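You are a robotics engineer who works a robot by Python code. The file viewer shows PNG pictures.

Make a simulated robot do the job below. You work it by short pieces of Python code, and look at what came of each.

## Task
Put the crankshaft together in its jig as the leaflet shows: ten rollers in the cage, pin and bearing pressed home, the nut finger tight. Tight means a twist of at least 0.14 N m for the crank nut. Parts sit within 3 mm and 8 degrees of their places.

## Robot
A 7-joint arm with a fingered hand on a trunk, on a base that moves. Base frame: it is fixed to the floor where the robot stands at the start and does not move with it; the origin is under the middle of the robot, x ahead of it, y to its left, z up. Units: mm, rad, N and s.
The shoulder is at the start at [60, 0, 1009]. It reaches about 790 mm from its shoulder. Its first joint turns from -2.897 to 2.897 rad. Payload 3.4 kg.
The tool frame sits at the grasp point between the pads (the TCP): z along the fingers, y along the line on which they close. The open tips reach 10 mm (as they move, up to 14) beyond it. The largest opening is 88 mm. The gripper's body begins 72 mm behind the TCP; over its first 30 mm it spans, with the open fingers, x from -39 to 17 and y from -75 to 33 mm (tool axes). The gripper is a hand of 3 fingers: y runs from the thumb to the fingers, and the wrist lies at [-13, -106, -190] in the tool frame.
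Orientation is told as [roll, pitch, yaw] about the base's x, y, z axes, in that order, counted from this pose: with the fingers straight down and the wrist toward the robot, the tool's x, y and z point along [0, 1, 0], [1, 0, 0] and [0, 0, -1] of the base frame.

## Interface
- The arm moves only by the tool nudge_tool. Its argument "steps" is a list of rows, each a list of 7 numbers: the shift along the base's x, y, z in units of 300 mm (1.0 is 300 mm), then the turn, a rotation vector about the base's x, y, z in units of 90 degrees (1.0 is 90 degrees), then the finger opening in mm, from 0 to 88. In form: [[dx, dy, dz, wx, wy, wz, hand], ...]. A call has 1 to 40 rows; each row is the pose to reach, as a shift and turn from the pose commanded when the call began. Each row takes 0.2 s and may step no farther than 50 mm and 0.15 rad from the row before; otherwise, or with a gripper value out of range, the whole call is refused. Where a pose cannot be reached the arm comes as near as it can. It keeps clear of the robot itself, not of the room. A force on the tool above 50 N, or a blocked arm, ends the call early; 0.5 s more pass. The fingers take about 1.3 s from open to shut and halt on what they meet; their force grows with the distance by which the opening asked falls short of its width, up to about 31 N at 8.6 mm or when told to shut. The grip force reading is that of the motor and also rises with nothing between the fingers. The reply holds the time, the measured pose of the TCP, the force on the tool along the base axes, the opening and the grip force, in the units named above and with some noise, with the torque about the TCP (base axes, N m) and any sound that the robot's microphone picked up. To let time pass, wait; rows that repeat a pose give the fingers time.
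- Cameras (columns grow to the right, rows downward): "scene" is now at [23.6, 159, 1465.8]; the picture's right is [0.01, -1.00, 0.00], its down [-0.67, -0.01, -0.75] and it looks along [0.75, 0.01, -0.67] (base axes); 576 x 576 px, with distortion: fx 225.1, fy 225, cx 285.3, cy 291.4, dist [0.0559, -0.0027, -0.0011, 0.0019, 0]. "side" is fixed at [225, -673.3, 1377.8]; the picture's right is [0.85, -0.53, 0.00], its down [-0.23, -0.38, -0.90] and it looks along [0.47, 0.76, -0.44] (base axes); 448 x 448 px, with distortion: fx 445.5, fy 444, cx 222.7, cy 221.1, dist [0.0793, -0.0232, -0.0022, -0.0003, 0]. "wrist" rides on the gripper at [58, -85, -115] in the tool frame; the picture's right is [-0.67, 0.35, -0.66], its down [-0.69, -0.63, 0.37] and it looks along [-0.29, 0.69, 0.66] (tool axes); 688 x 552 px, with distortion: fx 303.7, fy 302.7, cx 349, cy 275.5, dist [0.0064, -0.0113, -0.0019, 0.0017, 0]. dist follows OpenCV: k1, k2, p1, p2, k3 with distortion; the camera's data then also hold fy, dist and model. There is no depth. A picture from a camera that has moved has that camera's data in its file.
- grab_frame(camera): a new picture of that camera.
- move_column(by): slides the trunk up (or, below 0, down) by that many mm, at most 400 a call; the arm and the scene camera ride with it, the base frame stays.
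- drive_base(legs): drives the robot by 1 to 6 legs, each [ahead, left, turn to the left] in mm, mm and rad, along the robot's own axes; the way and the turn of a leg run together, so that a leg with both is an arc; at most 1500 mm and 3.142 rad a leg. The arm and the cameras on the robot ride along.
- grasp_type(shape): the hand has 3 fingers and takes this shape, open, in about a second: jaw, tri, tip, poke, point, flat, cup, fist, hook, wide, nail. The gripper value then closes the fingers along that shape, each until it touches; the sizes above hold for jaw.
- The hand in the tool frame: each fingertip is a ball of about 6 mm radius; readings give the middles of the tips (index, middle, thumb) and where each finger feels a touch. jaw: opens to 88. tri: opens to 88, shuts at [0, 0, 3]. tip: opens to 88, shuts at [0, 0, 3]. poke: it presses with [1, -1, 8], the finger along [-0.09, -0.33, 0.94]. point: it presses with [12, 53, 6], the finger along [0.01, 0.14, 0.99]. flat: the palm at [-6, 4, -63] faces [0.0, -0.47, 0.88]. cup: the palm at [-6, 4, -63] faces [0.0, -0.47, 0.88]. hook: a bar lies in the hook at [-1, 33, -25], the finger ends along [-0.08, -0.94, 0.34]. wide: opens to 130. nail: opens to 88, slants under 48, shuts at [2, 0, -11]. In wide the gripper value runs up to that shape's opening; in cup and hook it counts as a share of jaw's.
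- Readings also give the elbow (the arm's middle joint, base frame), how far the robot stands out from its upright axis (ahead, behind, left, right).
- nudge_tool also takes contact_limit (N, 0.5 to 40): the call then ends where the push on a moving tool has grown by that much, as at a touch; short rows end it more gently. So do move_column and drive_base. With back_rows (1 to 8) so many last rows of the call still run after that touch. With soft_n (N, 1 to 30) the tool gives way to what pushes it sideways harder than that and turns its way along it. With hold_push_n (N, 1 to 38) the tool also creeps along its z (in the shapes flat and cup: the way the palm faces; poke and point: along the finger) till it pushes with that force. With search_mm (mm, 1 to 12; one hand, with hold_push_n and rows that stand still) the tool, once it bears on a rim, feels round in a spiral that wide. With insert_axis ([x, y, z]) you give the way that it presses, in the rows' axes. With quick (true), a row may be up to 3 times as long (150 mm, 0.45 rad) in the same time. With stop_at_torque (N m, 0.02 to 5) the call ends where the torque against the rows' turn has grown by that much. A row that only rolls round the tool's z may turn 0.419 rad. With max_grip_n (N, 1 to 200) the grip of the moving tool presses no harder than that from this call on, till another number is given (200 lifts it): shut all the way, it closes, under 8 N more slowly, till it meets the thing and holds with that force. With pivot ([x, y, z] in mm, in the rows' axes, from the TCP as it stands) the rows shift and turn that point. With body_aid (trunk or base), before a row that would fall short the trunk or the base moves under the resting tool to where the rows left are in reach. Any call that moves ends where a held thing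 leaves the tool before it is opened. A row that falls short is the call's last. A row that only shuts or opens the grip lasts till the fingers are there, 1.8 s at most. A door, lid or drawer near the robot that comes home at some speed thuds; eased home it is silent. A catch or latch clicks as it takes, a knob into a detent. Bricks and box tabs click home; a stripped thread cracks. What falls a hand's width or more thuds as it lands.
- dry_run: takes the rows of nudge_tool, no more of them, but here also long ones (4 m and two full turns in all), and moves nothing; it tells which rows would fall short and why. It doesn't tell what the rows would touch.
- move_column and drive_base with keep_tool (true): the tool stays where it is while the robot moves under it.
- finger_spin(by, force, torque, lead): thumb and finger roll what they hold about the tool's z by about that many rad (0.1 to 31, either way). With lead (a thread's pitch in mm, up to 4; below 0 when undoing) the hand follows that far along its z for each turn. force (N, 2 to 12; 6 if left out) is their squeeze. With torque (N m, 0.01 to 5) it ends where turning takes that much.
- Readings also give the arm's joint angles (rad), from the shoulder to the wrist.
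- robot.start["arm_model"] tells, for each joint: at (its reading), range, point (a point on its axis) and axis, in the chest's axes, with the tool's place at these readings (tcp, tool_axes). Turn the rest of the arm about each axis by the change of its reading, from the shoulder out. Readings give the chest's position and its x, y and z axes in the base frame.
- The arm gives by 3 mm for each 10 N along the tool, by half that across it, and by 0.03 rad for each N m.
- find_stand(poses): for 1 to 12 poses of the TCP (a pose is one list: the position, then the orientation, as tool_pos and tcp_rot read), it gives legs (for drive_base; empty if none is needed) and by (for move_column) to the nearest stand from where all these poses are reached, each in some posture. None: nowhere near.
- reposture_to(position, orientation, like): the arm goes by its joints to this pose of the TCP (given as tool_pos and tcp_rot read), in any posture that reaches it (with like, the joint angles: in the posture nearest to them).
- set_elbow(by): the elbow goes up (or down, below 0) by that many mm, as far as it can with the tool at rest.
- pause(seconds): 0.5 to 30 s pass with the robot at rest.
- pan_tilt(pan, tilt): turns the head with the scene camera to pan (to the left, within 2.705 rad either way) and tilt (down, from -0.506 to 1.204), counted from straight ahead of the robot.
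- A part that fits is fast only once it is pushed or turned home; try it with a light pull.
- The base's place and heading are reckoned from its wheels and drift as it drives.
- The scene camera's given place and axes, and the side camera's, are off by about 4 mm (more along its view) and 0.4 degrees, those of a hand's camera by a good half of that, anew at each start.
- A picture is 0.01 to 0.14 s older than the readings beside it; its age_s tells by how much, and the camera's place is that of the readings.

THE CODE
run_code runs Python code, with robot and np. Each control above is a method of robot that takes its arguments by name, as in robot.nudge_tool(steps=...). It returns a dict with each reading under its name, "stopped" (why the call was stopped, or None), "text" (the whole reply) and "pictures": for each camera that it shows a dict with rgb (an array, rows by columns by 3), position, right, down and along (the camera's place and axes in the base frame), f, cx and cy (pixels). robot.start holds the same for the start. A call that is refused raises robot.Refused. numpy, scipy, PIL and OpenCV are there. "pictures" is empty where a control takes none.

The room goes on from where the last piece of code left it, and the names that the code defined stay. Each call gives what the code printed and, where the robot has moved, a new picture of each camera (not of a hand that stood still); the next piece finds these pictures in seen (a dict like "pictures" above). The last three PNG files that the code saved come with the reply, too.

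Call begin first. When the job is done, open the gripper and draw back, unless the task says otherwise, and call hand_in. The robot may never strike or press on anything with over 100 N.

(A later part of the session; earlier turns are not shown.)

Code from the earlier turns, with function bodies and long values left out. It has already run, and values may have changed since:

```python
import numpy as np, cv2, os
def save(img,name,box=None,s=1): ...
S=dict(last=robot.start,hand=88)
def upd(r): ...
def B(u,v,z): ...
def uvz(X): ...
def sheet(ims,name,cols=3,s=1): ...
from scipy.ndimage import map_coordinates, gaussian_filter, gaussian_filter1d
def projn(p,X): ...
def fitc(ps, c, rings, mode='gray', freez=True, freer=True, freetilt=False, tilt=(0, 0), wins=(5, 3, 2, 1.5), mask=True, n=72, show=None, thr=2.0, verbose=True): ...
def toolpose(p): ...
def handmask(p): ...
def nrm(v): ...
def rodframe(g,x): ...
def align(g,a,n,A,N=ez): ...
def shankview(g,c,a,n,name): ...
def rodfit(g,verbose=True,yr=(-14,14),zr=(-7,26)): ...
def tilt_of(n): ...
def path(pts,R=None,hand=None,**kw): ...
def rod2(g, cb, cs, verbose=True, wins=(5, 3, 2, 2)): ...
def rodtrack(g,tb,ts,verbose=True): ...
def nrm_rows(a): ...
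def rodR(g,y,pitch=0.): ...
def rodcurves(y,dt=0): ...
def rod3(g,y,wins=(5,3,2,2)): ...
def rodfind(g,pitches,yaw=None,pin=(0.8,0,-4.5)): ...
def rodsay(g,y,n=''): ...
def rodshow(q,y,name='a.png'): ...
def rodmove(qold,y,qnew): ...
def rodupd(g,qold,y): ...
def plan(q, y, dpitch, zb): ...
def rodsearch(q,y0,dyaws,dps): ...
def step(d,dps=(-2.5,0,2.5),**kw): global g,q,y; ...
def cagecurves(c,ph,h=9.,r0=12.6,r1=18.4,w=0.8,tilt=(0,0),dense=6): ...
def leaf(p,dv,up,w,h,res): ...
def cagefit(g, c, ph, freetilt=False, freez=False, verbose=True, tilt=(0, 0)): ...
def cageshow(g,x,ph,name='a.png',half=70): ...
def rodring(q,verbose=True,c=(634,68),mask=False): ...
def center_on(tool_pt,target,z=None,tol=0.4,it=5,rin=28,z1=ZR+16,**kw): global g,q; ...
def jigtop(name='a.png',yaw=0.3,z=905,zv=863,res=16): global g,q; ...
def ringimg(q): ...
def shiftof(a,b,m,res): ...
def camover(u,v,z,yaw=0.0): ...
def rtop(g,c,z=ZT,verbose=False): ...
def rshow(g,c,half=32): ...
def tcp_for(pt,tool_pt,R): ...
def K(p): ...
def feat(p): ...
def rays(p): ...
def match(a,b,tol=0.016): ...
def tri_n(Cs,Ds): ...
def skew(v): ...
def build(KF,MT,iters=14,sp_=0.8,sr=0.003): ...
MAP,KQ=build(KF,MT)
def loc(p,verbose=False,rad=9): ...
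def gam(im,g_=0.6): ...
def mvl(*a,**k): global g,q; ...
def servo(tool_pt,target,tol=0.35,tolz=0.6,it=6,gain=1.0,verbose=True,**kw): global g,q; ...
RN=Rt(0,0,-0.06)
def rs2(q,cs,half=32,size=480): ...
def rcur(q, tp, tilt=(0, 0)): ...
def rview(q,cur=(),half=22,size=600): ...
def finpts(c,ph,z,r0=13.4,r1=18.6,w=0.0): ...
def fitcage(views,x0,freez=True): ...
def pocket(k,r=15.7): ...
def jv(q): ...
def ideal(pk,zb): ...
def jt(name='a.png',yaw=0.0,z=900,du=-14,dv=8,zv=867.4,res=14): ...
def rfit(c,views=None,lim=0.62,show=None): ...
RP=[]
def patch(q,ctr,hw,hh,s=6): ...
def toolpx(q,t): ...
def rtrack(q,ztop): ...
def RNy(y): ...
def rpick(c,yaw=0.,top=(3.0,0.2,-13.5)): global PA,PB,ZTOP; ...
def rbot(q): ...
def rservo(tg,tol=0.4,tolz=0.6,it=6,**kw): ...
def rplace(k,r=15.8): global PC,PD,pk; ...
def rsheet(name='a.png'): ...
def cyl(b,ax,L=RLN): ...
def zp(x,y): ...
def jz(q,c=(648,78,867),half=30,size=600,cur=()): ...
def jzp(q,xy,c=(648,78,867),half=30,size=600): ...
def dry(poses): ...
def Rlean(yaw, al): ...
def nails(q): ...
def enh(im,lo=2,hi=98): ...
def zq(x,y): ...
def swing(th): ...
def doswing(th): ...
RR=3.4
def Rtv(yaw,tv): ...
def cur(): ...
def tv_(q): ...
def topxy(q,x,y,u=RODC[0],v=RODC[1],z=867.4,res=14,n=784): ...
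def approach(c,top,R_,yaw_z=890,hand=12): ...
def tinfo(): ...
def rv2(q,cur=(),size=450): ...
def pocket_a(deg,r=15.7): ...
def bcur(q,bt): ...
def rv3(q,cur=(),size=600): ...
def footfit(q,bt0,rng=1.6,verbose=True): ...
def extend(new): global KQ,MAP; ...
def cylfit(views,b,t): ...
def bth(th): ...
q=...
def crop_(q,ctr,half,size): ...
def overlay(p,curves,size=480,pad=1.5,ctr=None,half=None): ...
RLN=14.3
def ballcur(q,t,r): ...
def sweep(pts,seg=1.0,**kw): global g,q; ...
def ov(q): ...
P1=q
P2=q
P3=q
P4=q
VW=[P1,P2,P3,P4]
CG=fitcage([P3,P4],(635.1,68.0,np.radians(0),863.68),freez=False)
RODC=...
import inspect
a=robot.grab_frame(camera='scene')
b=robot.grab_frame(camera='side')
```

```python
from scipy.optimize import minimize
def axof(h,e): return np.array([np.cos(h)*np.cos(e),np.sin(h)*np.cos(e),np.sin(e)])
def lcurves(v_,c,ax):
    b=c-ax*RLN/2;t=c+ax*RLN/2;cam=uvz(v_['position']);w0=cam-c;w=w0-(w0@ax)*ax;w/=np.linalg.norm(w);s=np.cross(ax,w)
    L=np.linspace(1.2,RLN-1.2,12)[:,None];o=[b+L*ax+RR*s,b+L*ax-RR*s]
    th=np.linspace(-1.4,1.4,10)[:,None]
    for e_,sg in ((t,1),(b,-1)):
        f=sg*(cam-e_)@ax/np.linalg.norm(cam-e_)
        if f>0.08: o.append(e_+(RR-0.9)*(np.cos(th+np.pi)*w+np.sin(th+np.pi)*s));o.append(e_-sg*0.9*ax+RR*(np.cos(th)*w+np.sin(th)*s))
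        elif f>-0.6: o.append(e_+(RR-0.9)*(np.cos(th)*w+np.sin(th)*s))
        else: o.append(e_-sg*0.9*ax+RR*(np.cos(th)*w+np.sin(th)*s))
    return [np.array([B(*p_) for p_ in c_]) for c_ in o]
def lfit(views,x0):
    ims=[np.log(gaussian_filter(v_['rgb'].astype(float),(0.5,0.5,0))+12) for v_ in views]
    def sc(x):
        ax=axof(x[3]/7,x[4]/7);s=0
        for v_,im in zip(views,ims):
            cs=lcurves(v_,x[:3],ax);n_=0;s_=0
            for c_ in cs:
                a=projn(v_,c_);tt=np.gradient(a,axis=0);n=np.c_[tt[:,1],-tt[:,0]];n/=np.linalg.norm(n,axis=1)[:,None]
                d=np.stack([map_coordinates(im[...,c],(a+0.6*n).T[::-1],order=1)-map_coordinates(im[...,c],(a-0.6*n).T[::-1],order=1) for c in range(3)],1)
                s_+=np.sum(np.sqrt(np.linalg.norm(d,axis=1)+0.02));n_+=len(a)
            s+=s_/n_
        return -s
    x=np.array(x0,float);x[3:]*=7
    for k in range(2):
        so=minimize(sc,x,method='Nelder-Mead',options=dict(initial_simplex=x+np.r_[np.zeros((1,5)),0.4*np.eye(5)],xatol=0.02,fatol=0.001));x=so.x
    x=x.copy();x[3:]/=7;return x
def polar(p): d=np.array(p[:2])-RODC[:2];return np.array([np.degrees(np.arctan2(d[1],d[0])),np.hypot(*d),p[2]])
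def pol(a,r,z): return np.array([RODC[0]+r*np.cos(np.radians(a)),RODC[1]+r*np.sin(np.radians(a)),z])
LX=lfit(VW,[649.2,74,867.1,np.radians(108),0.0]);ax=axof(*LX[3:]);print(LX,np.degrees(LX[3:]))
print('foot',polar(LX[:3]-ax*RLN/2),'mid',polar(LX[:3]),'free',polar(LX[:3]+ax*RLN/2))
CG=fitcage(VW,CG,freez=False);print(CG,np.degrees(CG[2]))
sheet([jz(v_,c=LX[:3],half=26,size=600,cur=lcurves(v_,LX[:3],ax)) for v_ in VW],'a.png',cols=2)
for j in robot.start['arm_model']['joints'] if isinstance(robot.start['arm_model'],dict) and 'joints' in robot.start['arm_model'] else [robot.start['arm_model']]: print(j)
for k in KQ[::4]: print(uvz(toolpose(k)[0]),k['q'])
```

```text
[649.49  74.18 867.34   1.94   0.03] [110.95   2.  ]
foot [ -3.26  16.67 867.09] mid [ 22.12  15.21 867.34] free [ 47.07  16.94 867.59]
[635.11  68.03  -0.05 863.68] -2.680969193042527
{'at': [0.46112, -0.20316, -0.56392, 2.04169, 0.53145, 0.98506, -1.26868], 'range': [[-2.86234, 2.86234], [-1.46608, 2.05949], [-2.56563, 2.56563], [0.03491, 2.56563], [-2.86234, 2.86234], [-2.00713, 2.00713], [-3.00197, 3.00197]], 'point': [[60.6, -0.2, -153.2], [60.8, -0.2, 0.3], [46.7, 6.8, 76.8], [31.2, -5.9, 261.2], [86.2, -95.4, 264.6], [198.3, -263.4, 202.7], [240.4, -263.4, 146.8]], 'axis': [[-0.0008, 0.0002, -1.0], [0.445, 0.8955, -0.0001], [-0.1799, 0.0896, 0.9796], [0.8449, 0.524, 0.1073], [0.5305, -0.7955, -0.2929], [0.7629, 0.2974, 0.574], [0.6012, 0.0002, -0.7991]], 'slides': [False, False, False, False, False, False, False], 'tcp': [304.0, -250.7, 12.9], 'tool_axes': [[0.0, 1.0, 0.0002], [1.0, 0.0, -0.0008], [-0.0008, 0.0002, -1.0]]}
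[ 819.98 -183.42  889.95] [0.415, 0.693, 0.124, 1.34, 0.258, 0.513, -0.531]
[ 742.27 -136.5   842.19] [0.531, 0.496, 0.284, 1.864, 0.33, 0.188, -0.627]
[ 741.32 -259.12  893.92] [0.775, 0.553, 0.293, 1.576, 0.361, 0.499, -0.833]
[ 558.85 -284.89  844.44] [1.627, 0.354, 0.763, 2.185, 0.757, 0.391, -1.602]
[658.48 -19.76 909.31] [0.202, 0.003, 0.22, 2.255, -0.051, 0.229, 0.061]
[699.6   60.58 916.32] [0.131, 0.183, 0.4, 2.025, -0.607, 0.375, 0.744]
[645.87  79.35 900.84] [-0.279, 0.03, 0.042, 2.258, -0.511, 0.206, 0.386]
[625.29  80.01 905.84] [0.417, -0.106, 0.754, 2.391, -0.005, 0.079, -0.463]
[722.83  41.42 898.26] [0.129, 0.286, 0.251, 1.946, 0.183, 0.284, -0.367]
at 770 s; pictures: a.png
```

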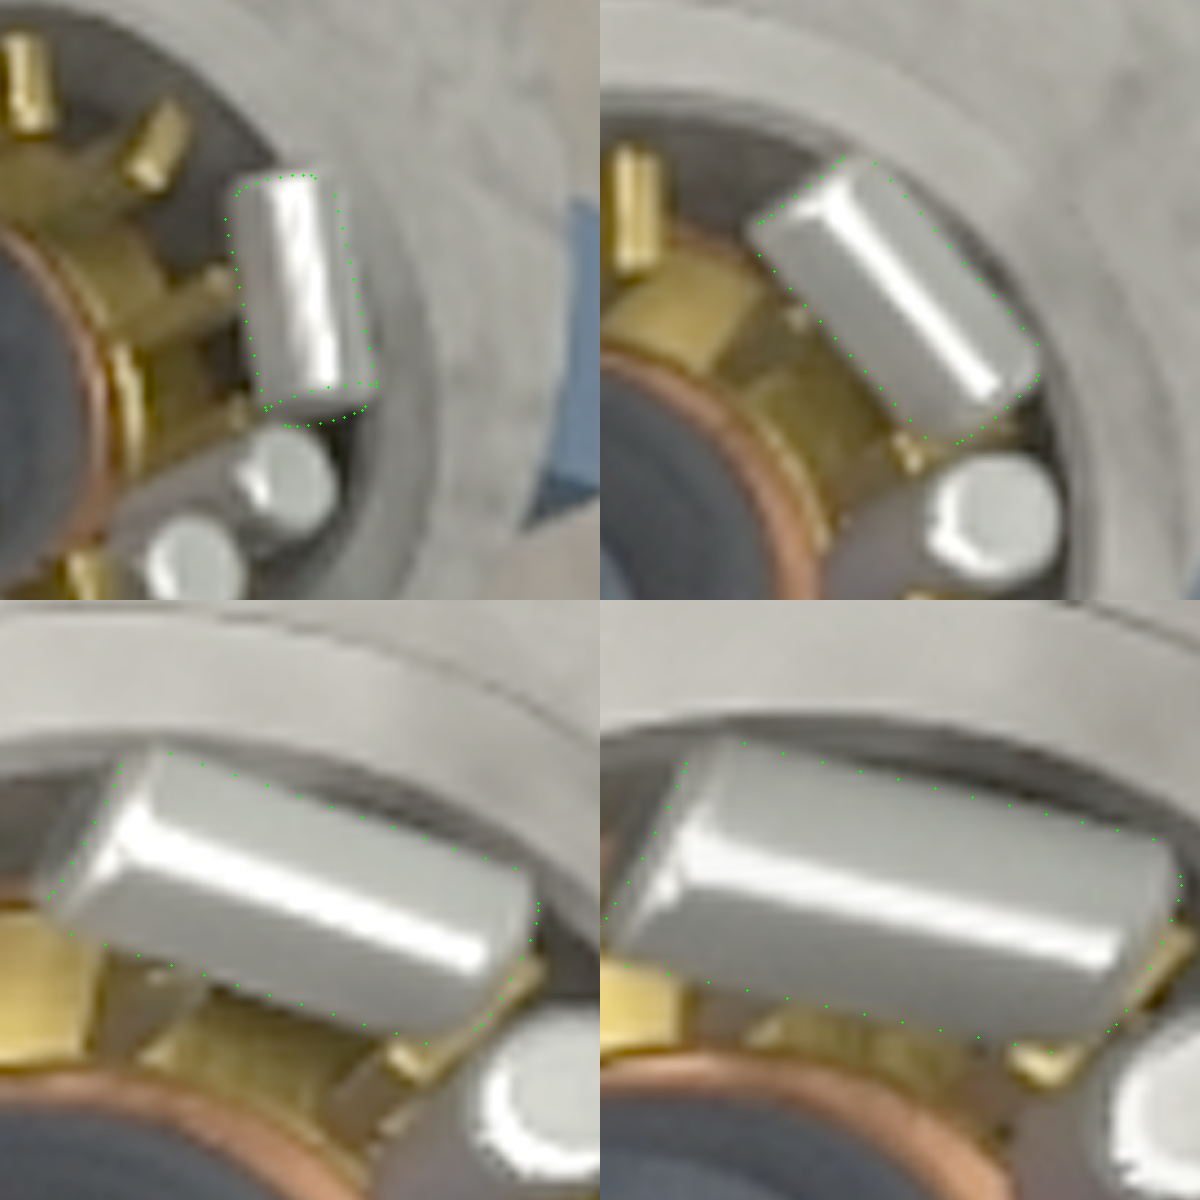

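```python
import time
def rsim(x0,ax0,ballf,mu,mub,T,nb_ang=(-18.,),rb=5.5,dt=2e-4,cagew=0.25,rec=10,fins=(0,1,2,3)):
    # units mm,g,s ; origin rod centre at fin tops ; fins at 36k deg + phi
    n=len(x0);x=np.array(x0,float);v=np.zeros((n,3));w=np.zeros((n,3));phi=np.zeros(n);om=np.zeros(n)
    a=np.array(ax0,float);e1=np.cross(a,[0.3,0.2,1.]);e1/=np.linalg.norm(e1,axis=1)[:,None];R=np.stack([e1,np.cross(a,e1),a],2)
    m=4.2;I1=m*(3*RR**2+RLN**2)/12;I3=m*RR**2/2;Ic=25*15.5**2;h=RLN/2;ch=0.9;k=2.5e6;c=900.;hw=0.925
    t_=np.arange(20)*np.pi/10
    LP=np.concatenate([np.c_[r*np.cos(t_),r*np.sin(t_),z+0*t_] for r,z in((RR,h-ch),(RR-ch,h),(RR,ch-h),(RR-ch,-h))])
    EP=[]
    for f in fins:
        d=np.array([np.cos(f*np.pi/5),np.sin(f*np.pi/5)]);nn=np.array([-d[1],d[0]])
        for s in(-hw,hw):
            EP+=[[*(d*r+nn*s),0] for r in np.linspace(13.1,18.9,13)]+[[*(d*13.1+nn*s),z] for z in(-.6,-1.3,-2.2,-3.5,-5,-7)]
    for an in nb_ang:
        cc=15.7*np.array([np.cos(np.radians(an)),np.sin(np.radians(an))]);tt=np.radians(an+90)+np.linspace(-1,1,7)
        EP+=[[*(cc+r*np.array([np.cos(u_),np.sin(u_)])),z] for r,z in((RR,2.9),(RR-ch,3.8),(RR,1.2)) for u_ in tt]
    EP=np.array(EP);nE=len(EP);tt=np.radians(np.arange(-25,100,2.5))
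    WP=np.concatenate([np.c_[r*np.cos(tt),r*np.sin(tt),z+0*tt] for r,z in((19.25,2.45),(20.5,3.7))])
    N=2*len(LP)+nE+len(WP)+1;U=np.zeros((n,N,3));out=[];Fb=np.zeros((n,3))
    def sdf(p):
        r=np.hypot(p[...,0],p[...,1]);z=np.abs(p[...,2]);return np.stack([r-RR,z-h,(r+z-(RR+h-ch))*0.7071],-1),r
    for it in range(int(T/dt)):
        t=it*dt;bp=ballf(t);bv=(ballf(t+dt)-bp)/dt;cs,sn=np.cos(phi)[:,None],np.sin(phi)[:,None]
        C=[]  # (batch,id,point,normal on roller,depth,kind)
        P=x[:,None]+LP@R.transpose(0,2,1);r=np.hypot(P[...,0],P[...,1]);z=P[...,2]
        D=np.stack([r-19.25,((r-19.25)-(z-2.45))*0.7071,3.7-z],-1);d=D.min(-1);fl=np.where(r>12.4,-10.5-z,-1);i,j=np.nonzero((d>0)|((fl>0)&(fl<1)))
        if len(i):
            er=P[i,j]*[1,1,0]/r[i,j,None];kk=D[i,j].argmin(1);kk[d[i,j]<=0]=2;nn=-er*np.array([1,.7071,0])[kk,None];nn[:,2]=np.array([0,.7071,1])[kk]
            C.append((i,j,P[i,j],nn,np.maximum(d[i,j],fl[i,j]),0*i))
        an=np.arctan2(P[...,1],P[...,0])-phi[:,None];da=an-np.round(an/(np.pi/5))*np.pi/5;s=r*np.sin(da);rr=r*np.cos(da)
        D=np.stack([hw-np.abs(s),-z,rr-13.1],-1);d=D.min(-1);i,j=np.nonzero(d>0)
        if len(i):
            fa=(an-da)[i,j]+phi[i];kk=D[i,j].argmin(1);sg=np.sign(s[i,j]);z0=0*fa
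            nn=np.stack([np.c_[-np.sin(fa)*sg,np.cos(fa)*sg,z0],np.c_[z0,z0,z0+1],np.c_[-np.cos(fa),-np.sin(fa),z0]],1)[np.arange(len(i)),kk]
            C.append((i,j+len(LP),P[i,j],nn,d[i,j],0*i+1))
        Q=np.concatenate([np.stack([cs*EP[:,0]-sn*EP[:,1],sn*EP[:,0]+cs*EP[:,1],0*cs+EP[:,2]],-1),np.broadcast_to(WP,(n,)+WP.shape)],1)
        p=(Q-x[:,None])@R;D,r=sdf(p);d=-D.max(-1);i,j=np.nonzero(d>0)
        if len(i):
            kk=D[i,j].argmax(1);nl=p[i,j]*[1,1,0]/r[i,j,None]*np.array([1,0,.7071])[kk,None];nl[:,2]=np.sign(p[i,j,2])*np.array([0,1,.7071])[kk]
            C.append((i,j+2*len(LP),Q[i,j],-np.einsum('nij,nj->ni',R[i],nl),d[i,j],(j<nE)*1))
        p=np.einsum('nji,nj->ni',R,bp-x);r=np.hypot(p[:,0],p[:,1])+1e-9;q2=np.c_[r,np.abs(p[:,2])]
        c1=np.c_[0*r+RR,np.clip(q2[:,1],0,h-ch)];c2=np.c_[np.clip(r,0,RR-ch),0*r+h];u_=np.clip(((RR-r)+(q2[:,1]-h+ch))/2,0,ch);c3=np.c_[RR-u_,h-ch+u_]
        cc=np.stack([c1,c2,c3],1);dd=np.linalg.norm(cc-q2[:,None],axis=2);cc=cc[np.arange(n),dd.argmin(1)];dd=dd.min(1);i=np.nonzero(dd<rb)[0]
        if len(i):
            cl=np.c_[p[i,:2]/r[i,None]*cc[i,:1],np.sign(p[i,2])*cc[i,1]];cw=x[i]+np.einsum('nij,nj->ni',R[i],cl)
            C.append((i,0*i+N-1,cw,(cw-bp[i])/dd[i,None],rb-dd[i],0*i+2))
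        F=np.zeros((n,3));M=np.zeros((n,3));Tc=np.zeros(n);Nc=np.zeros(n);Un=np.zeros_like(U);Fb[:]=0
        if C:
            i,j,pt,nn,d,kind=[np.concatenate(z_) for z_ in zip(*C)];arm=pt-x[i];cnt=np.bincount(i,minlength=n)[i]
            vr=v[i]+np.cross(w[i],arm)-(kind==1)[:,None]*om[i,None]*np.c_[-pt[:,1],pt[:,0],0*d]-(kind==2)[:,None]*bv[i]
            vn=(vr*nn).sum(1);vt=vr-vn[:,None]*nn;ce=c*np.minimum(1,5/cnt);ke=np.where(kind==2,1e6,k*np.minimum(1,8/cnt));fn=np.maximum(ke*d-ce*vn,0)
            u=U[i,j];u=u-(u*nn).sum(1)[:,None]*nn+vt*dt;ft=-ke[:,None]*u-ce[:,None]*vt;lim=np.where(kind==2,mub[i],mu[i])*fn
            ft*=np.minimum(1,lim/(np.linalg.norm(ft,axis=1)+1e-9))[:,None];u*=np.minimum(1,lim/(ke*np.linalg.norm(u,axis=1)+1e-9))[:,None];Un[i,j]=u
            f=fn[:,None]*nn+ft;np.add.at(F,i,f);np.add.at(M,i,np.cross(arm,f));kc=kind==1
            np.add.at(Tc,i[kc],-(pt[kc,0]*f[kc,1]-pt[kc,1]*f[kc,0]));np.add.at(Nc,i[kc],f[kc,2]);Fb[i[kind==2]]=f[kind==2]
        U=Un;v+=dt*(F/m+[0,0,-9810]);v*=1-3*dt;a=R[:,:,2];Ma=(M*a).sum(1)[:,None]*a;w+=dt*((M-Ma)/I1+Ma/I3);w*=1-10*dt
        om+=dt*Tc/Ic;fr=dt*mu*15.5*np.maximum(cagew*1e6+Nc,0)/Ic;om=np.sign(om)*np.maximum(np.abs(om)-fr,0);phi+=dt*om
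        dead=x[:,2]<-12;v[dead]=0;w[dead]=0;x+=dt*v;R=R+dt*np.cross(w[:,:,None],R,axis=1)
        if it%20==0: u_,_,vt_=np.linalg.svd(R);R=u_@vt_
        if it%int(T/dt/rec)==0 or it==int(T/dt)-1: out.append(np.c_[np.degrees(np.arccos(np.abs(R[:,2,2]).clip(0,1))),np.degrees(np.arctan2(x[:,1],x[:,0])-phi),np.hypot(x[:,0],x[:,1]),x[:,2],np.degrees(phi),np.linalg.norm(Fb,axis=1)/1e6])
    return np.array(out)
def pv(a,r,z): a=np.radians(a);return np.stack(np.broadcast_arrays(r*np.cos(a),r*np.sin(a),z),-1)
cases=[(mu_,a_,r_) for mu_ in(0.25,0.5) for a_ in(46,51,56) for r_ in(14.,15.2,16.2)]
cs=np.array(cases);n=len(cs)
def bf(t):
    z=np.clip(12.8-12*(t-0.05),5.6,12.8);return pv(cs[:,1],cs[:,2],z+0*cs[:,0])
t0=time.time();o=rsim(np.tile(pv(25.,15.1,3.5),(n,1)),np.tile(axof(np.radians(114),0),(n,1)),bf,cs[:,0],0*cs[:,0]+0.8,0.75);print(time.time()-t0)
for i in range(n): print(cases[i],'th',o[:,i,0].round(0),'end',o[-1,i,1:].round(1),'Fmax %.2f'%o[:,i,5].max())
```

```text
6.787780284881592
(0.25, 46, 14.0) th [90. 89. 49. 11. 11. 11. 11. 11. 11. 11. 11.] end [ 33.7   7.8 -12.1   0.    0. ] Fmax 0.00
(0.25, 46, 15.2) th [90. 89. 49. 11. 11. 11. 11. 11. 11. 11. 11.] end [ 33.7   7.8 -12.1   0.    0. ] Fmax 0.00
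(0.25, 46, 16.2) th [90. 89. 49. 11. 11. 11. 11. 11. 11. 11. 11.] end [ 33.7   7.8 -12.1   0.    0. ] Fmax 0.00
(0.25, 51, 14.0) th [90. 89. 49. 11. 11. 11. 11. 11. 11. 11. 11.] end [ 33.7   7.8 -12.1   0.    0. ] Fmax 0.00
(0.25, 51, 15.2) th [90. 89. 49. 11. 11. 11. 11. 11. 11. 11. 11.] end [ 33.7   7.8 -12.1   0.    0. ] Fmax 0.00
(0.25, 51, 16.2) th [90. 89. 49. 11. 11. 11. 11. 11. 11. 11. 11.] end [ 33.7   7.8 -12.1   0.    0. ] Fmax 0.00
(0.25, 56, 14.0) th [90. 89. 49. 11. 11. 11. 11. 11. 11. 11. 11.] end [ 33.7   7.8 -12.1   0.    0. ] Fmax 0.00
(0.25, 56, 15.2) th [90. 89. 49. 11. 11. 11. 11. 11. 11. 11. 11.] end [ 33.7   7.8 -12.1   0.    0. ] Fmax 0.00
(0.25, 56, 16.2) th [90. 89. 49. 11. 11. 11. 11. 11. 11. 11. 11.] end [ 33.7   7.8 -12.1   0.    0. ] Fmax 0.00
(0.5, 46, 14.0) th [90. 90. 89. 87. 86. 84. 83. 81. 80. 68. 48.] end [40.8 11.4  3.1  0.   2.2] Fmax 5.43
(0.5, 46, 15.2) th [90. 90. 89. 87. 85. 84. 82. 81. 79. 77. 77.] end [26.6 13.4  3.6  0.   5.7] Fmax 5.75
(0.5, 46, 16.2) th [90. 90. 89. 87. 86. 84. 82. 80. 78. 76. 76.] end [26.9 13.6  3.7  0.   5.4] Fmax 5.41
(0.5, 51, 14.0) th [90. 90. 88. 86. 84. 82. 80. 77. 75. 73. 73.] end [27.6 13.1  3.8  0.   5.6] Fmax 5.61
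(0.5, 51, 15.2) th [90. 90. 88. 85. 83. 81. 79. 76. 73. 71. 71.] end [28.3 13.2  4.   0.   5.4] Fmax 5.45
(0.5, 51, 16.2) th [90. 90. 89. 86. 83. 80. 77. 74. 71. 68. 68.] end [29.2 13.4  4.1  0.   5.1] Fmax 5.15
(0.5, 56, 14.0) th [90. 90. 89. 85. 81. 78. 75. 72. 22. 10.  7.] end [  51.2   16.6   -2.1 -101.4    0. ] Fmax 4.00
(0.5, 56, 15.2) th [90. 90. 89. 86. 81. 76. 73. 30. 67. 70. 70.] end [ 38.3  15.9   3.7 -60.    0. ] Fmax 3.14
(0.5, 56, 16.2) th [90. 90. 90. 87. 83. 75. 42. 81. 47. 47. 47.] end [ 24.4   6.3 -12.1 -33.1   0. ] Fmax 2.22
at 770 s; pictures: none, as the robot has not moved
```

```python
def wedge0(th,pk=54.,sg=-1,r0=15.4,yaw=18.):
    # roller leaning toward sg*tangent in the pocket at pk
    th=np.radians(th);er=pv(pk,1,0);et=sg*pv(pk+90,1,0);y=np.radians(yaw);d=np.cos(y)*et-np.sin(y)*er
    ax=np.sin(th)*d+[0,0,np.cos(th)];n_=-np.cos(th)*d+[0,0,np.sin(th)];piv=r0*er+3.85*et-0.6*er
    return piv+n_*(RR+0.15)+ax*(RLN/2-7.7*np.sin(th)+0.5),ax
cases=[(mu_,th,yw) for mu_ in(0.2,0.3,0.45,0.7) for th in(45,55,65,75) for yw in(8,20)]
X=[wedge0(c_[1],yaw=c_[2]) for c_ in cases];cs=np.array(cases)
o=rsim([x[0] for x in X],[x[1] for x in X],lambda t:np.tile([0,0,50.],(len(cs),1)),cs[:,0],cs[:,0],0.5,rec=5)
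for i in range(len(cs)): print(cases[i],'th',o[:,i,0].round(0),'start',o[0,i,1:4].round(1),'end',o[-1,i,1:5].round(1))
```

```text
(0.2, 45, 8) th [45. 48. 48. 48. 48. 48.] start [43.  15.2  4.1] end [43.8 16.   3.5  0. ]
(0.2, 45, 20) th [45. 73. 18. 46. 90. 90.] start [42.9 15.4  4.1] end [-178.9   14.6   -7.1    0. ]
(0.2, 55, 8) th [55. 54. 54. 54. 54. 54.] start [42.9 15.2  3.7] end [43.5 16.   3.4  0. ]
(0.2, 55, 20) th [55. 45. 45. 45. 45. 45.] start [42.8 15.4  3.7] end [-126.2    7.8  -12.1   -0.1]
(0.2, 65, 8) th [65. 69. 69. 69. 69. 69.] start [42.7 15.2  3.5] end [42.8 15.7  3.3  0. ]
(0.2, 65, 20) th [65. 53. 58. 58. 58. 58.] start [42.6 15.3  3.5] end [169.5   4.8 -12.   -0. ]
(0.2, 75, 8) th [75. 75. 75. 75. 75. 75.] start [42.1 15.2  3.5] end [42.3 15.4  3.3  0. ]
(0.2, 75, 20) th [75. 90. 85. 85. 85. 85.] start [42.  15.3  3.5] end [-61.8   3.8 -12.   -0.2]
(0.3, 45, 8) th [45. 47. 47. 47. 47. 47.] start [43.  15.2  4.1] end [43.8 16.   3.5  0. ]
(0.3, 45, 20) th [45. 23. 23. 23. 23. 23.] start [42.9 15.4  4.1] end [-24.6   7.  -12.   -0. ]
(0.3, 55, 8) th [55. 53. 53. 53. 53. 53.] start [42.9 15.2  3.7] end [43.5 16.   3.4  0. ]
(0.3, 55, 20) th [55. 55. 55. 55. 55. 55.] start [42.8 15.4  3.7] end [-103.8    5.9  -12.1   -0. ]
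(0.3, 65, 8) th [65. 66. 66. 66. 66. 66.] start [42.7 15.2  3.5] end [42.9 15.9  3.3  0. ]
(0.3, 65, 20) th [65. 82. 87. 87. 87. 87.] start [42.6 15.3  3.5] end [-141.4    3.8  -12.1   -0.1]
(0.3, 75, 8) th [75. 74. 74. 74. 74. 74.] start [42.1 15.2  3.5] end [42.2 15.4  3.3  0. ]
(0.3, 75, 20) th [75. 66. 46. 46. 46. 46.] start [42.  15.3  3.5] end [-70.3   8.7 -12.   -0.3]
(0.45, 45, 8) th [45. 46. 46. 46. 46. 46.] start [43.  15.2  4.1] end [43.9 16.   3.5  0. ]
(0.45, 45, 20) th [45. 33. 33. 33. 33. 33.] start [42.9 15.4  4.1] end [-11.3   5.  -12.   -0. ]
(0.45, 55, 8) th [55. 53. 53. 53. 53. 53.] start [42.9 15.2  3.7] end [43.6 16.   3.4  0. ]
(0.45, 55, 20) th [55. 40. 40. 40. 40. 40.] start [42.8 15.4  3.7] end [-101.9    3.9  -12.1   -0. ]
(0.45, 65, 8) th [65. 63. 63. 63. 63. 63.] start [42.7 15.2  3.5] end [43.  15.9  3.3  0. ]
(0.45, 65, 20) th [65. 25. 31. 31. 31. 31.] start [42.6 15.3  3.5] end [-140.     8.   -12.1   -0. ]
(0.45, 75, 8) th [75. 74. 74. 74. 74. 74.] start [42.1 15.2  3.5] end [42.2 15.4  3.3  0. ]
(0.45, 75, 20) th [75. 41. 53. 53. 53. 53.] start [42.  15.3  3.5] end [ -7.    4.  -12.   -0.2]
(0.7, 45, 8) th [45. 46. 46. 46. 46. 46.] start [43.  15.2  4.1] end [43.9 16.   3.6  0. ]
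(0.7, 45, 20) th [45. 20. 20. 20. 20. 20.] start [42.9 15.4  4.1] end [ 37.    3.7 -12.   -0. ]
(0.7, 55, 8) th [55. 52. 51. 51. 51. 51.] start [42.9 15.2  3.7] end [43.6 16.   3.4  0. ]
(0.7, 55, 20) th [55. 43. 43. 43. 43. 43.] start [42.8 15.4  3.7] end [-93.4   2.1 -12.   -0. ]
(0.7, 65, 8) th [65. 62. 62. 62. 62. 62.] start [42.7 15.2  3.5] end [43.  15.9  3.3  0. ]
(0.7, 65, 20) th [65. 31. 11. 12. 12. 12.] start [42.6 15.3  3.5] end [-124.1   14.4   -6.1    0. ]
(0.7, 75, 8) th [75. 74. 74. 74. 74. 74.] start [42.1 15.2  3.5] end [42.2 15.4  3.3  0. ]
(0.7, 75, 20) th [75. 35. 31. 31. 31. 31.] start [42.  15.3  3.5] end [-20.1  11.5 -12.   -0.8]
at 770 s; pictures: none, as the robot has not moved
```

```python
cases=[(mu_,mb,a_,r_) for mu_,mb in((0.2,0.3),(0.35,0.35),(0.35,1.),(0.6,1.)) for a_ in(52,60,68,76) for r_ in(13.,14.5,16.)]
cs=np.array(cases);n=len(cs);x0,a0=wedge0(65,yaw=8)
def bf(t):
    z=np.clip(13.5-10*(t-0.08),5.6,13.5);return pv(cs[:,2],cs[:,3],z+0*cs[:,0])
t0=time.time();o=rsim(np.tile(x0,(n,1)),np.tile(a0,(n,1)),bf,cs[:,0],cs[:,1],1.0);print(time.time()-t0)
for i in range(n): print(cases[i],'th',o[1:,i,0].round(0),'end',o[-1,i,1:5].round(1),'Fmax %.2f'%o[:,i,5].max())
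```

```text
17.141807079315186
(0.2, 0.3, 52, 13.0) th [69. 69. 69. 68. 67. 64. 63. 56.  3.  0.] end [  53.6   15.8   -3.3 -172.1] Fmax 3.42
(0.2, 0.3, 52, 14.5) th [69. 69. 68. 67. 66. 64. 62.  1.  1.  0.] end [  53.7   15.4   -3.4 -173.4] Fmax 3.60
(0.2, 0.3, 52, 16.0) th [69. 69. 68. 67. 66. 63. 61. 17.  0.  0.] end [  55.9   15.6   -3.4 -161.7] Fmax 3.65
(0.2, 0.3, 60, 13.0) th [69. 69. 69. 66. 60. 56. 51.  9.  0.  0.] end [ 53.6  15.7  -3.4 -40.9] Fmax 1.47
(0.2, 0.3, 60, 14.5) th [69. 69. 69. 66. 59. 53. 40. 34. 33. 33.] end [ 45.9  15.9   3.4 -19.7] Fmax 0.94
(0.2, 0.3, 60, 16.0) th [69. 69. 69. 66. 59. 48. 47. 36. 26. 24.] end [ 48.1  15.9   3.  -19.1] Fmax 1.13
(0.2, 0.3, 68, 13.0) th [69. 69. 69. 69. 61. 53. 52. 36. 34. 34.] end [ 45.7  16.    3.4 -11.3] Fmax 0.89
(0.2, 0.3, 68, 14.5) th [69. 69. 69. 69. 58. 50. 39. 34. 34. 34.] end [ 45.8  16.    3.4 -11.6] Fmax 0.55
(0.2, 0.3, 68, 16.0) th [69. 69. 69. 69. 58. 49. 47. 42. 33. 33.] end [ 45.8  16.    3.7 -11.4] Fmax 0.26
(0.2, 0.3, 76, 13.0) th [69. 69. 69. 69. 69. 63. 50. 38. 34. 34.] end [45.8 16.   3.4 -3.2] Fmax 0.20
(0.2, 0.3, 76, 14.5) th [69. 69. 69. 69. 69. 59. 49. 34. 33. 33.] end [45.9 15.9  3.4 -3.7] Fmax 0.29
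(0.2, 0.3, 76, 16.0) th [69. 69. 69. 69. 69. 60. 47. 35. 25. 21.] end [49.1 15.9  2.5 -3.2] Fmax 0.11
(0.35, 0.35, 52, 13.0) th [64. 64. 64. 64. 62. 61. 61. 58. 56. 56.] end [43.2 16.   2.5 -0. ] Fmax 4.29
(0.35, 0.35, 52, 14.5) th [64. 64. 64. 63. 62. 60. 58. 55.  2.  6.] end [  53.    15.3   -3.1 -156.8] Fmax 4.32
(0.35, 0.35, 52, 16.0) th [64. 64. 64. 63. 61. 60. 57. 54.  3.  3.] end [  53.9   14.2   -3.2 -183.9] Fmax 4.50
(0.35, 0.35, 60, 13.0) th [64. 64. 64. 63. 61. 59. 56. 53.  7.  3.] end [ 55.1  15.8  -3.2 -60.6] Fmax 2.84
(0.35, 0.35, 60, 14.5) th [64. 64. 64. 63. 60. 58. 55. 52.  0.  0.] end [ 55.9  15.7  -3.4 -77.9] Fmax 3.28
(0.35, 0.35, 60, 16.0) th [64. 64. 64. 63. 60. 58. 54. 41.  1.  0.] end [ 56.   15.8  -3.4 -81.3] Fmax 2.70
(0.35, 0.35, 68, 13.0) th [64. 64. 64. 64. 63. 58. 53. 50. 37. 37.] end [46.1 16.   2.9 -7.4] Fmax 1.79
(0.35, 0.35, 68, 14.5) th [64. 64. 64. 64. 62. 57. 52. 33. 25. 25.] end [ 47.6  15.9   3.1 -11.9] Fmax 1.53
(0.35, 0.35, 68, 16.0) th [64. 64. 64. 64. 62. 56. 51. 34. 35. 35.] end [ 45.4  15.9   3.5 -20.3] Fmax 1.43
(0.35, 0.35, 76, 13.0) th [64. 64. 64. 64. 64. 63. 55. 47. 37. 37.] end [45.3 16.   3.3 -1.9] Fmax 0.64
(0.35, 0.35, 76, 14.5) th [64. 64. 64. 64. 64. 60. 50. 39. 34. 34.] end [45.9 16.   3.3 -2.9] Fmax 0.32
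(0.35, 0.35, 76, 16.0) th [64. 64. 64. 64. 64. 60. 50. 38. 33. 33.] end [45.9 15.9  3.4 -2.5] Fmax 0.19
(0.35, 1.0, 52, 13.0) th [64. 64. 64. 64. 62. 61. 60. 58. 55. 55.] end [43.5 15.9  2.2  0. ] Fmax 4.40
(0.35, 1.0, 52, 14.5) th [64. 64. 64. 63. 61. 60. 58. 55.  1.  1.] end [  53.9   14.    -3.3 -145.9] Fmax 4.43
(0.35, 1.0, 52, 16.0) th [64. 64. 63. 62. 61. 60. 57. 54.  3.  0.] end [  54.3   14.4   -3.3 -162.7] Fmax 4.56
(0.35, 1.0, 60, 13.0) th [64. 64. 64. 63. 61. 59. 55. 48.  1.  0.] end [ 55.5  15.2  -3.3 -48.9] Fmax 2.83
(0.35, 1.0, 60, 14.5) th [64. 64. 64. 63. 60. 58. 55. 27.  1.  0.] end [ 56.2  15.8  -3.4 -72.9] Fmax 2.74
(0.35, 1.0, 60, 16.0) th [64. 64. 64. 63. 60. 58. 54. 41.  6.  0.] end [ 56.1  15.7  -3.3 -80.1] Fmax 2.70
(0.35, 1.0, 68, 13.0) th [64. 64. 64. 64. 63. 58. 53. 38. 19. 19.] end [ 49.5  15.9   2.3 -12. ] Fmax 1.36
(0.35, 1.0, 68, 14.5) th [64. 64. 64. 64. 62. 57. 52. 22. 19. 19.] end [ 49.6  15.9   2.2 -12.2] Fmax 1.55
(0.35, 1.0, 68, 16.0) th [64. 64. 64. 64. 62. 56. 51. 23.  0.  0.] end [ 55.8  15.7  -3.4 -19.5] Fmax 1.43
(0.35, 1.0, 76, 13.0) th [64. 64. 64. 64. 64. 63. 52. 42. 36. 36.] end [45.6 16.   3.3 -1.9] Fmax 0.43
(0.35, 1.0, 76, 14.5) th [64. 64. 64. 64. 64. 60. 50. 40. 31. 31.] end [46.4 15.9  3.3 -3.4] Fmax 0.31
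(0.35, 1.0, 76, 16.0) th [64. 64. 64. 64. 64. 60. 51. 39. 34. 34.] end [45.8 15.9  3.4 -2.1] Fmax 0.31
(0.6, 1.0, 52, 13.0) th [62. 62. 62. 61. 60. 60. 57. 57. 55. 55.] end [43.5 15.8  2.5  0. ] Fmax 4.89
(0.6, 1.0, 52, 14.5) th [62. 62. 62. 61. 60. 59. 57. 54. 48. 48.] end [44.  15.9  2.2  0. ] Fmax 5.05
(0.6, 1.0, 52, 16.0) th [62. 62. 62. 61. 59. 59. 56. 53. 46. 46.] end [44.1 15.9  2.1  0. ] Fmax 5.14
(0.6, 1.0, 60, 13.0) th [62. 62. 62. 62. 60. 58. 55. 54. 52. 52.] end [43.7 15.8  2.7  0. ] Fmax 3.86
(0.6, 1.0, 60, 14.5) th [62. 62. 62. 61. 59. 58. 55. 51. 42. 42.] end [45.2 15.9  2.3 -0.7] Fmax 3.64
(0.6, 1.0, 60, 16.0) th [62. 62. 62. 61. 58. 57. 54. 46.  2.  0.] end [ 53.4  15.8  -3.3 -37.3] Fmax 3.24
(0.6, 1.0, 68, 13.0) th [62. 62. 62. 62. 61. 59. 56. 54. 53. 53.] end [43.9 15.8  3.   0. ] Fmax 2.90
(0.6, 1.0, 68, 14.5) th [62. 62. 62. 62. 60. 58. 55. 52. 45. 45.] end [44.5 15.8  2.7  0. ] Fmax 2.49
(0.6, 1.0, 68, 16.0) th [62. 62. 62. 62. 60. 57. 54. 52. 36. 36.] end [46.4 15.9  2.6 -4.2] Fmax 2.32
(0.6, 1.0, 76, 13.0) th [62. 62. 62. 62. 62. 62. 57. 52. 44. 44.] end [44.4 15.8  3.2 -0. ] Fmax 0.97
(0.6, 1.0, 76, 14.5) th [62. 62. 62. 62. 62. 61. 56. 51. 41. 41.] end [44.7 15.9  3.2 -0. ] Fmax 1.09
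(0.6, 1.0, 76, 16.0) th [62. 62. 62. 62. 62. 61. 55. 47. 39. 39.] end [45.  15.9  3.3 -0.4] Fmax 0.76
at 770 s; pictures: none, as the robot has not moved
```

```python
def pathf(W,T):
    # W: n x K x 3 polar waypoints, T: K times
    W=np.array(W,float);P_=pv(W[...,0],W[...,1],W[...,2]);T=np.array(T)
    def f(t):
        k=min(max(np.searchsorted(T,t)-1,0),len(T)-2);u_=np.clip((t-T[k])/(T[k+1]-T[k]),0,1);return P_[:,k]*(1-u_)+P_[:,k+1]*u_
    return f
def outc(e):
    if e[2]<12.5: return ' HOLE'
    if e[0]<12: return '  UP '
    return '%2.0f@%2.0f'%(e[0],e[1])
MUS=((0.3,0.4),(0.3,1.),(0.45,1.),(0.65,1.))
plans=[[(a_,r_,12.7),(a_,r_,11.3),(a_+da*0.6,(r_+r2)/2,9),(a_+da,r2,5.8)] for a_ in(42,47,52) for r_ in(14.5,16) for da,r2 in((0,14.5),(15,14.5),(28,14.5))]
cases=[(p_,m_) for p_ in plans for m_ in MUS];n=len(cases);M_=np.array([c_[1] for c_ in cases])
t0=time.time();o=rsim(np.tile(pv(23.5,15.25,3.45),(n,1)),np.tile(axof(np.radians(113.5),0),(n,1)),pathf([c_[0] for c_ in cases],[0,0.15,0.55,0.95]),M_[:,0],M_[:,1],1.15);print(time.time()-t0)
for k,p_ in enumerate(plans): print(p_[0],p_[-1],[outc(o[-1,k*4+j]) for j in range(4)],'F',o[:,k*4:k*4+4,5].max(0).round(1),'phi',o[-1,k*4:k*4+4,4].round(0))
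```

```text
21.676385641098022
(42, 14.5, 12.7) (42, 14.5, 5.8) [' HOLE', ' HOLE', ' HOLE', ' HOLE'] F [0. 0. 0. 0.] phi [-0. -0. -0. -0.]
(42, 14.5, 12.7) (57, 14.5, 5.8) [' HOLE', ' HOLE', ' HOLE', ' HOLE'] F [0. 0. 0. 0.] phi [-0. -0. -0. -0.]
(42, 14.5, 12.7) (70, 14.5, 5.8) [' HOLE', ' HOLE', ' HOLE', ' HOLE'] F [0. 0. 0. 0.] phi [-0. -0. -0. -0.]
(42, 16, 12.7) (42, 14.5, 5.8) [' HOLE', ' HOLE', ' HOLE', ' HOLE'] F [0. 0. 0. 0.] phi [-0. -0. -0. -0.]
(42, 16, 12.7) (57, 14.5, 5.8) [' HOLE', ' HOLE', ' HOLE', ' HOLE'] F [0. 0. 0. 0.] phi [-0. -0. -0. -0.]
(42, 16, 12.7) (70, 14.5, 5.8) [' HOLE', ' HOLE', ' HOLE', ' HOLE'] F [0. 0. 0. 0.] phi [-0. -0. -0. -0.]
(47, 14.5, 12.7) (47, 14.5, 5.8) [' HOLE', ' HOLE', ' HOLE', ' HOLE'] F [0. 0. 0. 0.] phi [-0. -0. -0. -0.]
(47, 14.5, 12.7) (62, 14.5, 5.8) [' HOLE', ' HOLE', ' HOLE', ' HOLE'] F [0. 0. 0. 0.] phi [-0. -0. -0. -0.]
(47, 14.5, 12.7) (75, 14.5, 5.8) [' HOLE', ' HOLE', ' HOLE', ' HOLE'] F [0. 0. 0. 0.] phi [-0. -0. -0. -0.]
(47, 16, 12.7) (47, 14.5, 5.8) [' HOLE', ' HOLE', ' HOLE', ' HOLE'] F [0. 0. 0. 0.] phi [-0. -0. -0. -0.]
(47, 16, 12.7) (62, 14.5, 5.8) [' HOLE', ' HOLE', ' HOLE', ' HOLE'] F [0. 0. 0. 0.] phi [-0. -0. -0. -0.]
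(47, 16, 12.7) (75, 14.5, 5.8) [' HOLE', ' HOLE', ' HOLE', ' HOLE'] F [0. 0. 0. 0.] phi [-0. -0. -0. -0.]
(52, 14.5, 12.7) (52, 14.5, 5.8) [' HOLE', ' HOLE', ' HOLE', ' HOLE'] F [0. 0. 0. 0.] phi [-0. -0. -0. -0.]
(52, 14.5, 12.7) (67, 14.5, 5.8) [' HOLE', ' HOLE', ' HOLE', ' HOLE'] F [0. 0. 0. 0.] phi [-0. -0. -0. -0.]
(52, 14.5, 12.7) (80, 14.5, 5.8) [' HOLE', ' HOLE', ' HOLE', ' HOLE'] F [0. 0. 0. 0.] phi [-0. -0. -0. -0.]
(52, 16, 12.7) (52, 14.5, 5.8) [' HOLE', ' HOLE', ' HOLE', ' HOLE'] F [0. 0. 0. 0.] phi [-0. -0. -0. -0.]
(52, 16, 12.7) (67, 14.5, 5.8) [' HOLE', ' HOLE', ' HOLE', ' HOLE'] F [0. 0. 0. 0.] phi [-0. -0. -0. -0.]
(52, 16, 12.7) (80, 14.5, 5.8) [' HOLE', ' HOLE', ' HOLE', ' HOLE'] F [0. 0. 0. 0.] phi [-0. -0. -0. -0.]
at 770 s; pictures: none, as the robot has not moved
```

```python
src=inspect.getsource(rsim).replace("v*=1-3*dt;","v*=1-(3 if t>0.06 else 600)*dt;").replace("w*=1-10*dt","w*=1-(wd if t>0.06 else 1500)*dt").replace("fins=(0,1,2,3))","fins=(0,1,2,3),wd=30)")
RSRC=src;exec(src)
cases=[(mu_,a_,r_) for mu_ in(0.3,0.45,0.65) for a_ in(21,22.5,24,25.5) for r_ in(14.6,14.9)];cs=np.array(cases)
o=rsim(pv(cs[:,1],cs[:,2],3.42),np.array([axof(np.radians(a_+90),0) for a_ in cs[:,1]]),lambda t:np.tile([0,0,50.],(len(cs),1)),cs[:,0],cs[:,0],0.7,rec=5)
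for i in range(len(cs)): print(cases[i],'th',o[:,i,0].round(0),'r',o[:,i,2].round(1),'end',o[-1,i,1:5].round(1))
```

```text
(0.3, 21, 14.6) th [90. 90. 90. 90. 90. 90. 90.] r [14.6 14.7 14.7 14.7 14.7 14.7 14.7] end [26.  14.7  3.4 -2.7]
(0.3, 21, 14.9) th [90. 90. 90. 90. 90. 90. 90.] r [14.9 14.9 14.9 14.9 14.9 14.9 14.9] end [24.4 14.9  3.4 -1.8]
(0.3, 22.5, 14.6) th [90. 90. 90. 90. 90. 90. 90.] r [14.6 14.7 14.7 14.7 14.7 14.7 14.7] end [23.5 14.7  3.4 -0.2]
(0.3, 22.5, 14.9) th [90. 90. 90. 90. 90. 90. 90.] r [14.9 15.  15.  15.  15.  15.  15. ] end [23.  15.   3.4 -0.1]
(0.3, 24, 14.6) th [90. 90. 90. 90. 90. 90. 90.] r [14.6 14.8 14.7 14.7 14.7 14.7 14.7] end [24.  14.7  3.4  0. ]
(0.3, 24, 14.9) th [90. 90. 90. 90. 90. 90. 90.] r [14.9 14.7 14.7 14.7 14.7 14.7 14.7] end [24.  14.7  3.4  0. ]
(0.3, 25.5, 14.6) th [90. 90. 90. 90. 90. 90. 90.] r [14.6 14.8 14.7 14.7 14.7 14.7 14.7] end [25.5 14.7  3.4  0. ]
(0.3, 25.5, 14.9) th [90. 90. 90. 90. 90. 90. 90.] r [14.9 14.7 14.8 14.8 14.8 14.8 14.8] end [25.5 14.8  3.4  0. ]
(0.45, 21, 14.6) th [90. 90. 90. 90. 90. 90. 90.] r [14.6 14.6 14.7 14.7 14.7 14.7 14.7] end [25.1 14.7  3.4 -1.8]
(0.45, 21, 14.9) th [90. 90. 90. 90. 90. 90. 90.] r [14.9 14.9 14.9 14.9 14.9 14.9 14.9] end [23.7 14.9  3.4 -1.2]
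(0.45, 22.5, 14.6) th [90. 90. 90. 90. 90. 90. 90.] r [14.6 14.7 14.7 14.6 14.6 14.6 14.6] end [23.4 14.6  3.4 -0.2]
(0.45, 22.5, 14.9) th [90. 90. 90. 90. 90. 90. 90.] r [14.9 15.  15.  15.  15.  15.  15. ] end [23.  15.   3.4 -0. ]
(0.45, 24, 14.6) th [90. 90. 90. 90. 90. 90. 90.] r [14.6 14.8 14.7 14.7 14.7 14.7 14.7] end [24.  14.7  3.4  0. ]
(0.45, 24, 14.9) th [90. 90. 90. 90. 90. 90. 90.] r [14.9 14.7 14.7 14.7 14.7 14.7 14.7] end [24.  14.7  3.4  0. ]
(0.45, 25.5, 14.6) th [90. 90. 90. 90. 90. 90. 90.] r [14.6 14.8 14.7 14.7 14.7 14.7 14.7] end [25.5 14.7  3.4  0. ]
(0.45, 25.5, 14.9) th [90. 90. 90. 90. 90. 90. 90.] r [14.9 14.7 14.8 14.8 14.8 14.8 14.8] end [25.5 14.8  3.4  0. ]
(0.65, 21, 14.6) th [90. 90. 90. 90. 90. 90. 90.] r [14.6 14.8 14.8 14.8 14.8 14.8 14.8] end [24.5 14.8  3.4 -1.1]
(0.65, 21, 14.9) th [90. 90. 90. 90. 90. 90. 90.] r [14.9 14.9 14.9 14.9 14.9 14.9 14.9] end [23.3 14.9  3.4 -0.8]
(0.65, 22.5, 14.6) th [90. 90. 90. 90. 90. 90. 90.] r [14.6 14.7 14.6 14.6 14.6 14.6 14.6] end [23.3 14.6  3.4 -0.1]
(0.65, 22.5, 14.9) th [90. 90. 90. 90. 90. 90. 90.] r [14.9 15.  15.  15.  15.  15.  15. ] end [23.  15.   3.4 -0. ]
(0.65, 24, 14.6) th [90. 90. 90. 90. 90. 90. 90.] r [14.6 14.8 14.7 14.7 14.7 14.7 14.7] end [24.  14.7  3.4  0. ]
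(0.65, 24, 14.9) th [90. 90. 90. 90. 90. 90. 90.] r [14.9 14.7 14.7 14.7 14.7 14.7 14.7] end [24.  14.7  3.4  0. ]
(0.65, 25.5, 14.6) th [90. 90. 90. 90. 90. 90. 90.] r [14.6 14.8 14.7 14.7 14.7 14.7 14.7] end [25.5 14.7  3.4  0. ]
(0.65, 25.5, 14.9) th [90. 90. 90. 90. 90. 90. 90.] r [14.9 14.7 14.8 14.8 14.8 14.8 14.8] end [25.5 14.8  3.4  0. ]
at 770 s; pictures: none, as the robot has not moved
```

```python
def trial(plans,T,Tend,MUS=MUS,x0=pv(24.3,14.9,3.42),a0=axof(np.radians(114.3),0),**kw):
    cases=[(p_,m_) for p_ in plans for m_ in MUS];n=len(cases);M_=np.array([c_[1] for c_ in cases]);m=len(MUS)
    o=rsim(np.tile(x0,(n,1)),np.tile(a0,(n,1)),pathf([c_[0] for c_ in cases],T),M_[:,0],M_[:,1],Tend,**kw)
    for k,p_ in enumerate(plans): print(p_[1],p_[-1],' '.join(outc(o[-1,k*m+j]) for j in range(m)),'F',o[:,k*m:k*m+m,5].max(0).round(1),'phi',o[-1,k*m:k*m+m,4].round(0))
    return o
plans=[[(a_,r_,12.7),(a_,r_,11.3),(a_+da*0.6,(r_+r2)/2,9),(a_+da,r2,5.8)] for a_ in(42,47,52) for r_ in(14.5,16,17.2) for da,r2 in((0,14.5),(15,14.5),(28,14.5))]
o=trial(plans,[0,0.2,0.6,1.0],1.2,wd=15)
```

```text
(42, 14.5, 11.3) (42, 14.5, 5.8) 56@30 55@30 56@30 57@29 F [5.5 5.5 5.5 5.5] phi [-0. -0. -0. -0.]
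(42, 14.5, 11.3) (57, 14.5, 5.8)   UP    UP    UP  50@36 F [2.8 2.8 3.9 4.6] phi [-89. -90. -87.   0.]
(42, 14.5, 11.3) (70, 14.5, 5.8) 66@43 66@43 35@48 25@54 F [1.8 1.8 2.3 2.7] phi [-23. -23. -23. -19.]
(42, 16, 11.3) (42, 14.5, 5.8) 57@31 58@30 72@29 56@30 F [4.8 4.8 4.8 4.8] phi [-1. -0. -1. -0.]
(42, 16, 11.3) (57, 14.5, 5.8)   UP    UP    UP  52@36 F [2.5 2.5 3.9 4.7] phi [-84. -84. -87.   0.]
(42, 16, 11.3) (70, 14.5, 5.8) 90@37  HOLE 44@53  HOLE F [1.7 1.7 1.9 2.6] phi [-25. -25. -24. -19.]
(42, 17.2, 11.3) (42, 14.5, 5.8) 57@31 57@31 67@28 61@29 F [4.8 4.8 4.8 4.8] phi [-1. -1. -0. -0.]
(42, 17.2, 11.3) (57, 14.5, 5.8)   UP    UP  56@45 53@35 F [2.5 2.5 3.9 4.6] phi [-72. -72. -79.   0.]
(42, 17.2, 11.3) (70, 14.5, 5.8)  HOLE  HOLE  HOLE  HOLE F [1.6 1.6 1.7 2.5] phi [-22. -22. -19. -16.]
(47, 14.5, 11.3) (47, 14.5, 5.8)   UP    UP  79@27 79@27 F [4.4 4.4 5.5 5.5] phi [-189. -190.    0.    0.]
(47, 14.5, 11.3) (62, 14.5, 5.8)  HOLE  HOLE   UP    UP  F [1.7 1.7 2.7 3.2] phi [-28. -28. -37. -39.]
(47, 14.5, 11.3) (75, 14.5, 5.8)  HOLE  HOLE  HOLE 25@49 F [1.1 1.1 1.2 1.8] phi [-12. -12. -10.  -8.]
(47, 16, 11.3) (47, 14.5, 5.8)   UP    UP  63@35 62@34 F [3.7 3.7 5.4 5.4] phi [-154. -155.    0.    0.]
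(47, 16, 11.3) (62, 14.5, 5.8)  HOLE  HOLE  HOLE  HOLE F [1.4 1.4 2.1 3.3] phi [-24. -24. -32. -39.]
(47, 16, 11.3) (75, 14.5, 5.8)  HOLE  HOLE  HOLE  HOLE F [1.1 1.1 1.2 1.6] phi [-11. -12. -10.  -8.]
(47, 17.2, 11.3) (47, 14.5, 5.8)   UP    UP   HOLE 62@34 F [2.7 2.7 5.6 5.6] phi [-80. -80.   0.   0.]
(47, 17.2, 11.3) (62, 14.5, 5.8)  HOLE  HOLE  HOLE 90@24 F [1.3 1.3 2.1 3.3] phi [-20. -19. -27. -38.]
(47, 17.2, 11.3) (75, 14.5, 5.8)  HOLE  HOLE  HOLE  HOLE F [0.9 0.9 1.1 1.4] phi [-11. -12. -11.  -6.]
(52, 14.5, 11.3) (52, 14.5, 5.8)  HOLE  HOLE   UP  74@28 F [1.3 1.3 4.2 5.3] phi [ -33.  -33. -130.    0.]
(52, 14.5, 11.3) (67, 14.5, 5.8)  HOLE  HOLE  HOLE  HOLE F [0.8 0.8 1.3 2. ] phi [ -9.  -9. -16. -17.]
(52, 14.5, 11.3) (80, 14.5, 5.8)  HOLE  HOLE  HOLE 30@47 F [0.6 0.6 0.7 0.9] phi [-3. -3. -4. -2.]
(52, 16, 11.3) (52, 14.5, 5.8)  HOLE  HOLE   UP  75@27 F [0.9 0.9 4.3 5.3] phi [ -33.  -34. -125.    0.]
(52, 16, 11.3) (67, 14.5, 5.8)  HOLE  HOLE  HOLE  HOLE F [0.8 0.8 1.3 2.1] phi [-20. -20. -16. -17.]
(52, 16, 11.3) (80, 14.5, 5.8)  HOLE  HOLE  HOLE  HOLE F [0.7 0.7 0.8 0.9] phi [-5. -7. -4. -2.]
(52, 17.2, 11.3) (52, 14.5, 5.8)  HOLE  HOLE   UP  76@27 F [1.4 1.4 4.4 5.5] phi [ -34.  -31. -138.    0.]
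(52, 17.2, 11.3) (67, 14.5, 5.8)  HOLE  HOLE  HOLE  HOLE F [0.7 0.7 1.1 2.1] phi [-19. -17. -17. -16.]
(52, 17.2, 11.3) (80, 14.5, 5.8)  HOLE  HOLE  HOLE  HOLE F [0.7 0.7 0.8 0.9] phi [-7. -7. -4. -2.]
at 770 s; pictures: none, as the robot has not moved
```

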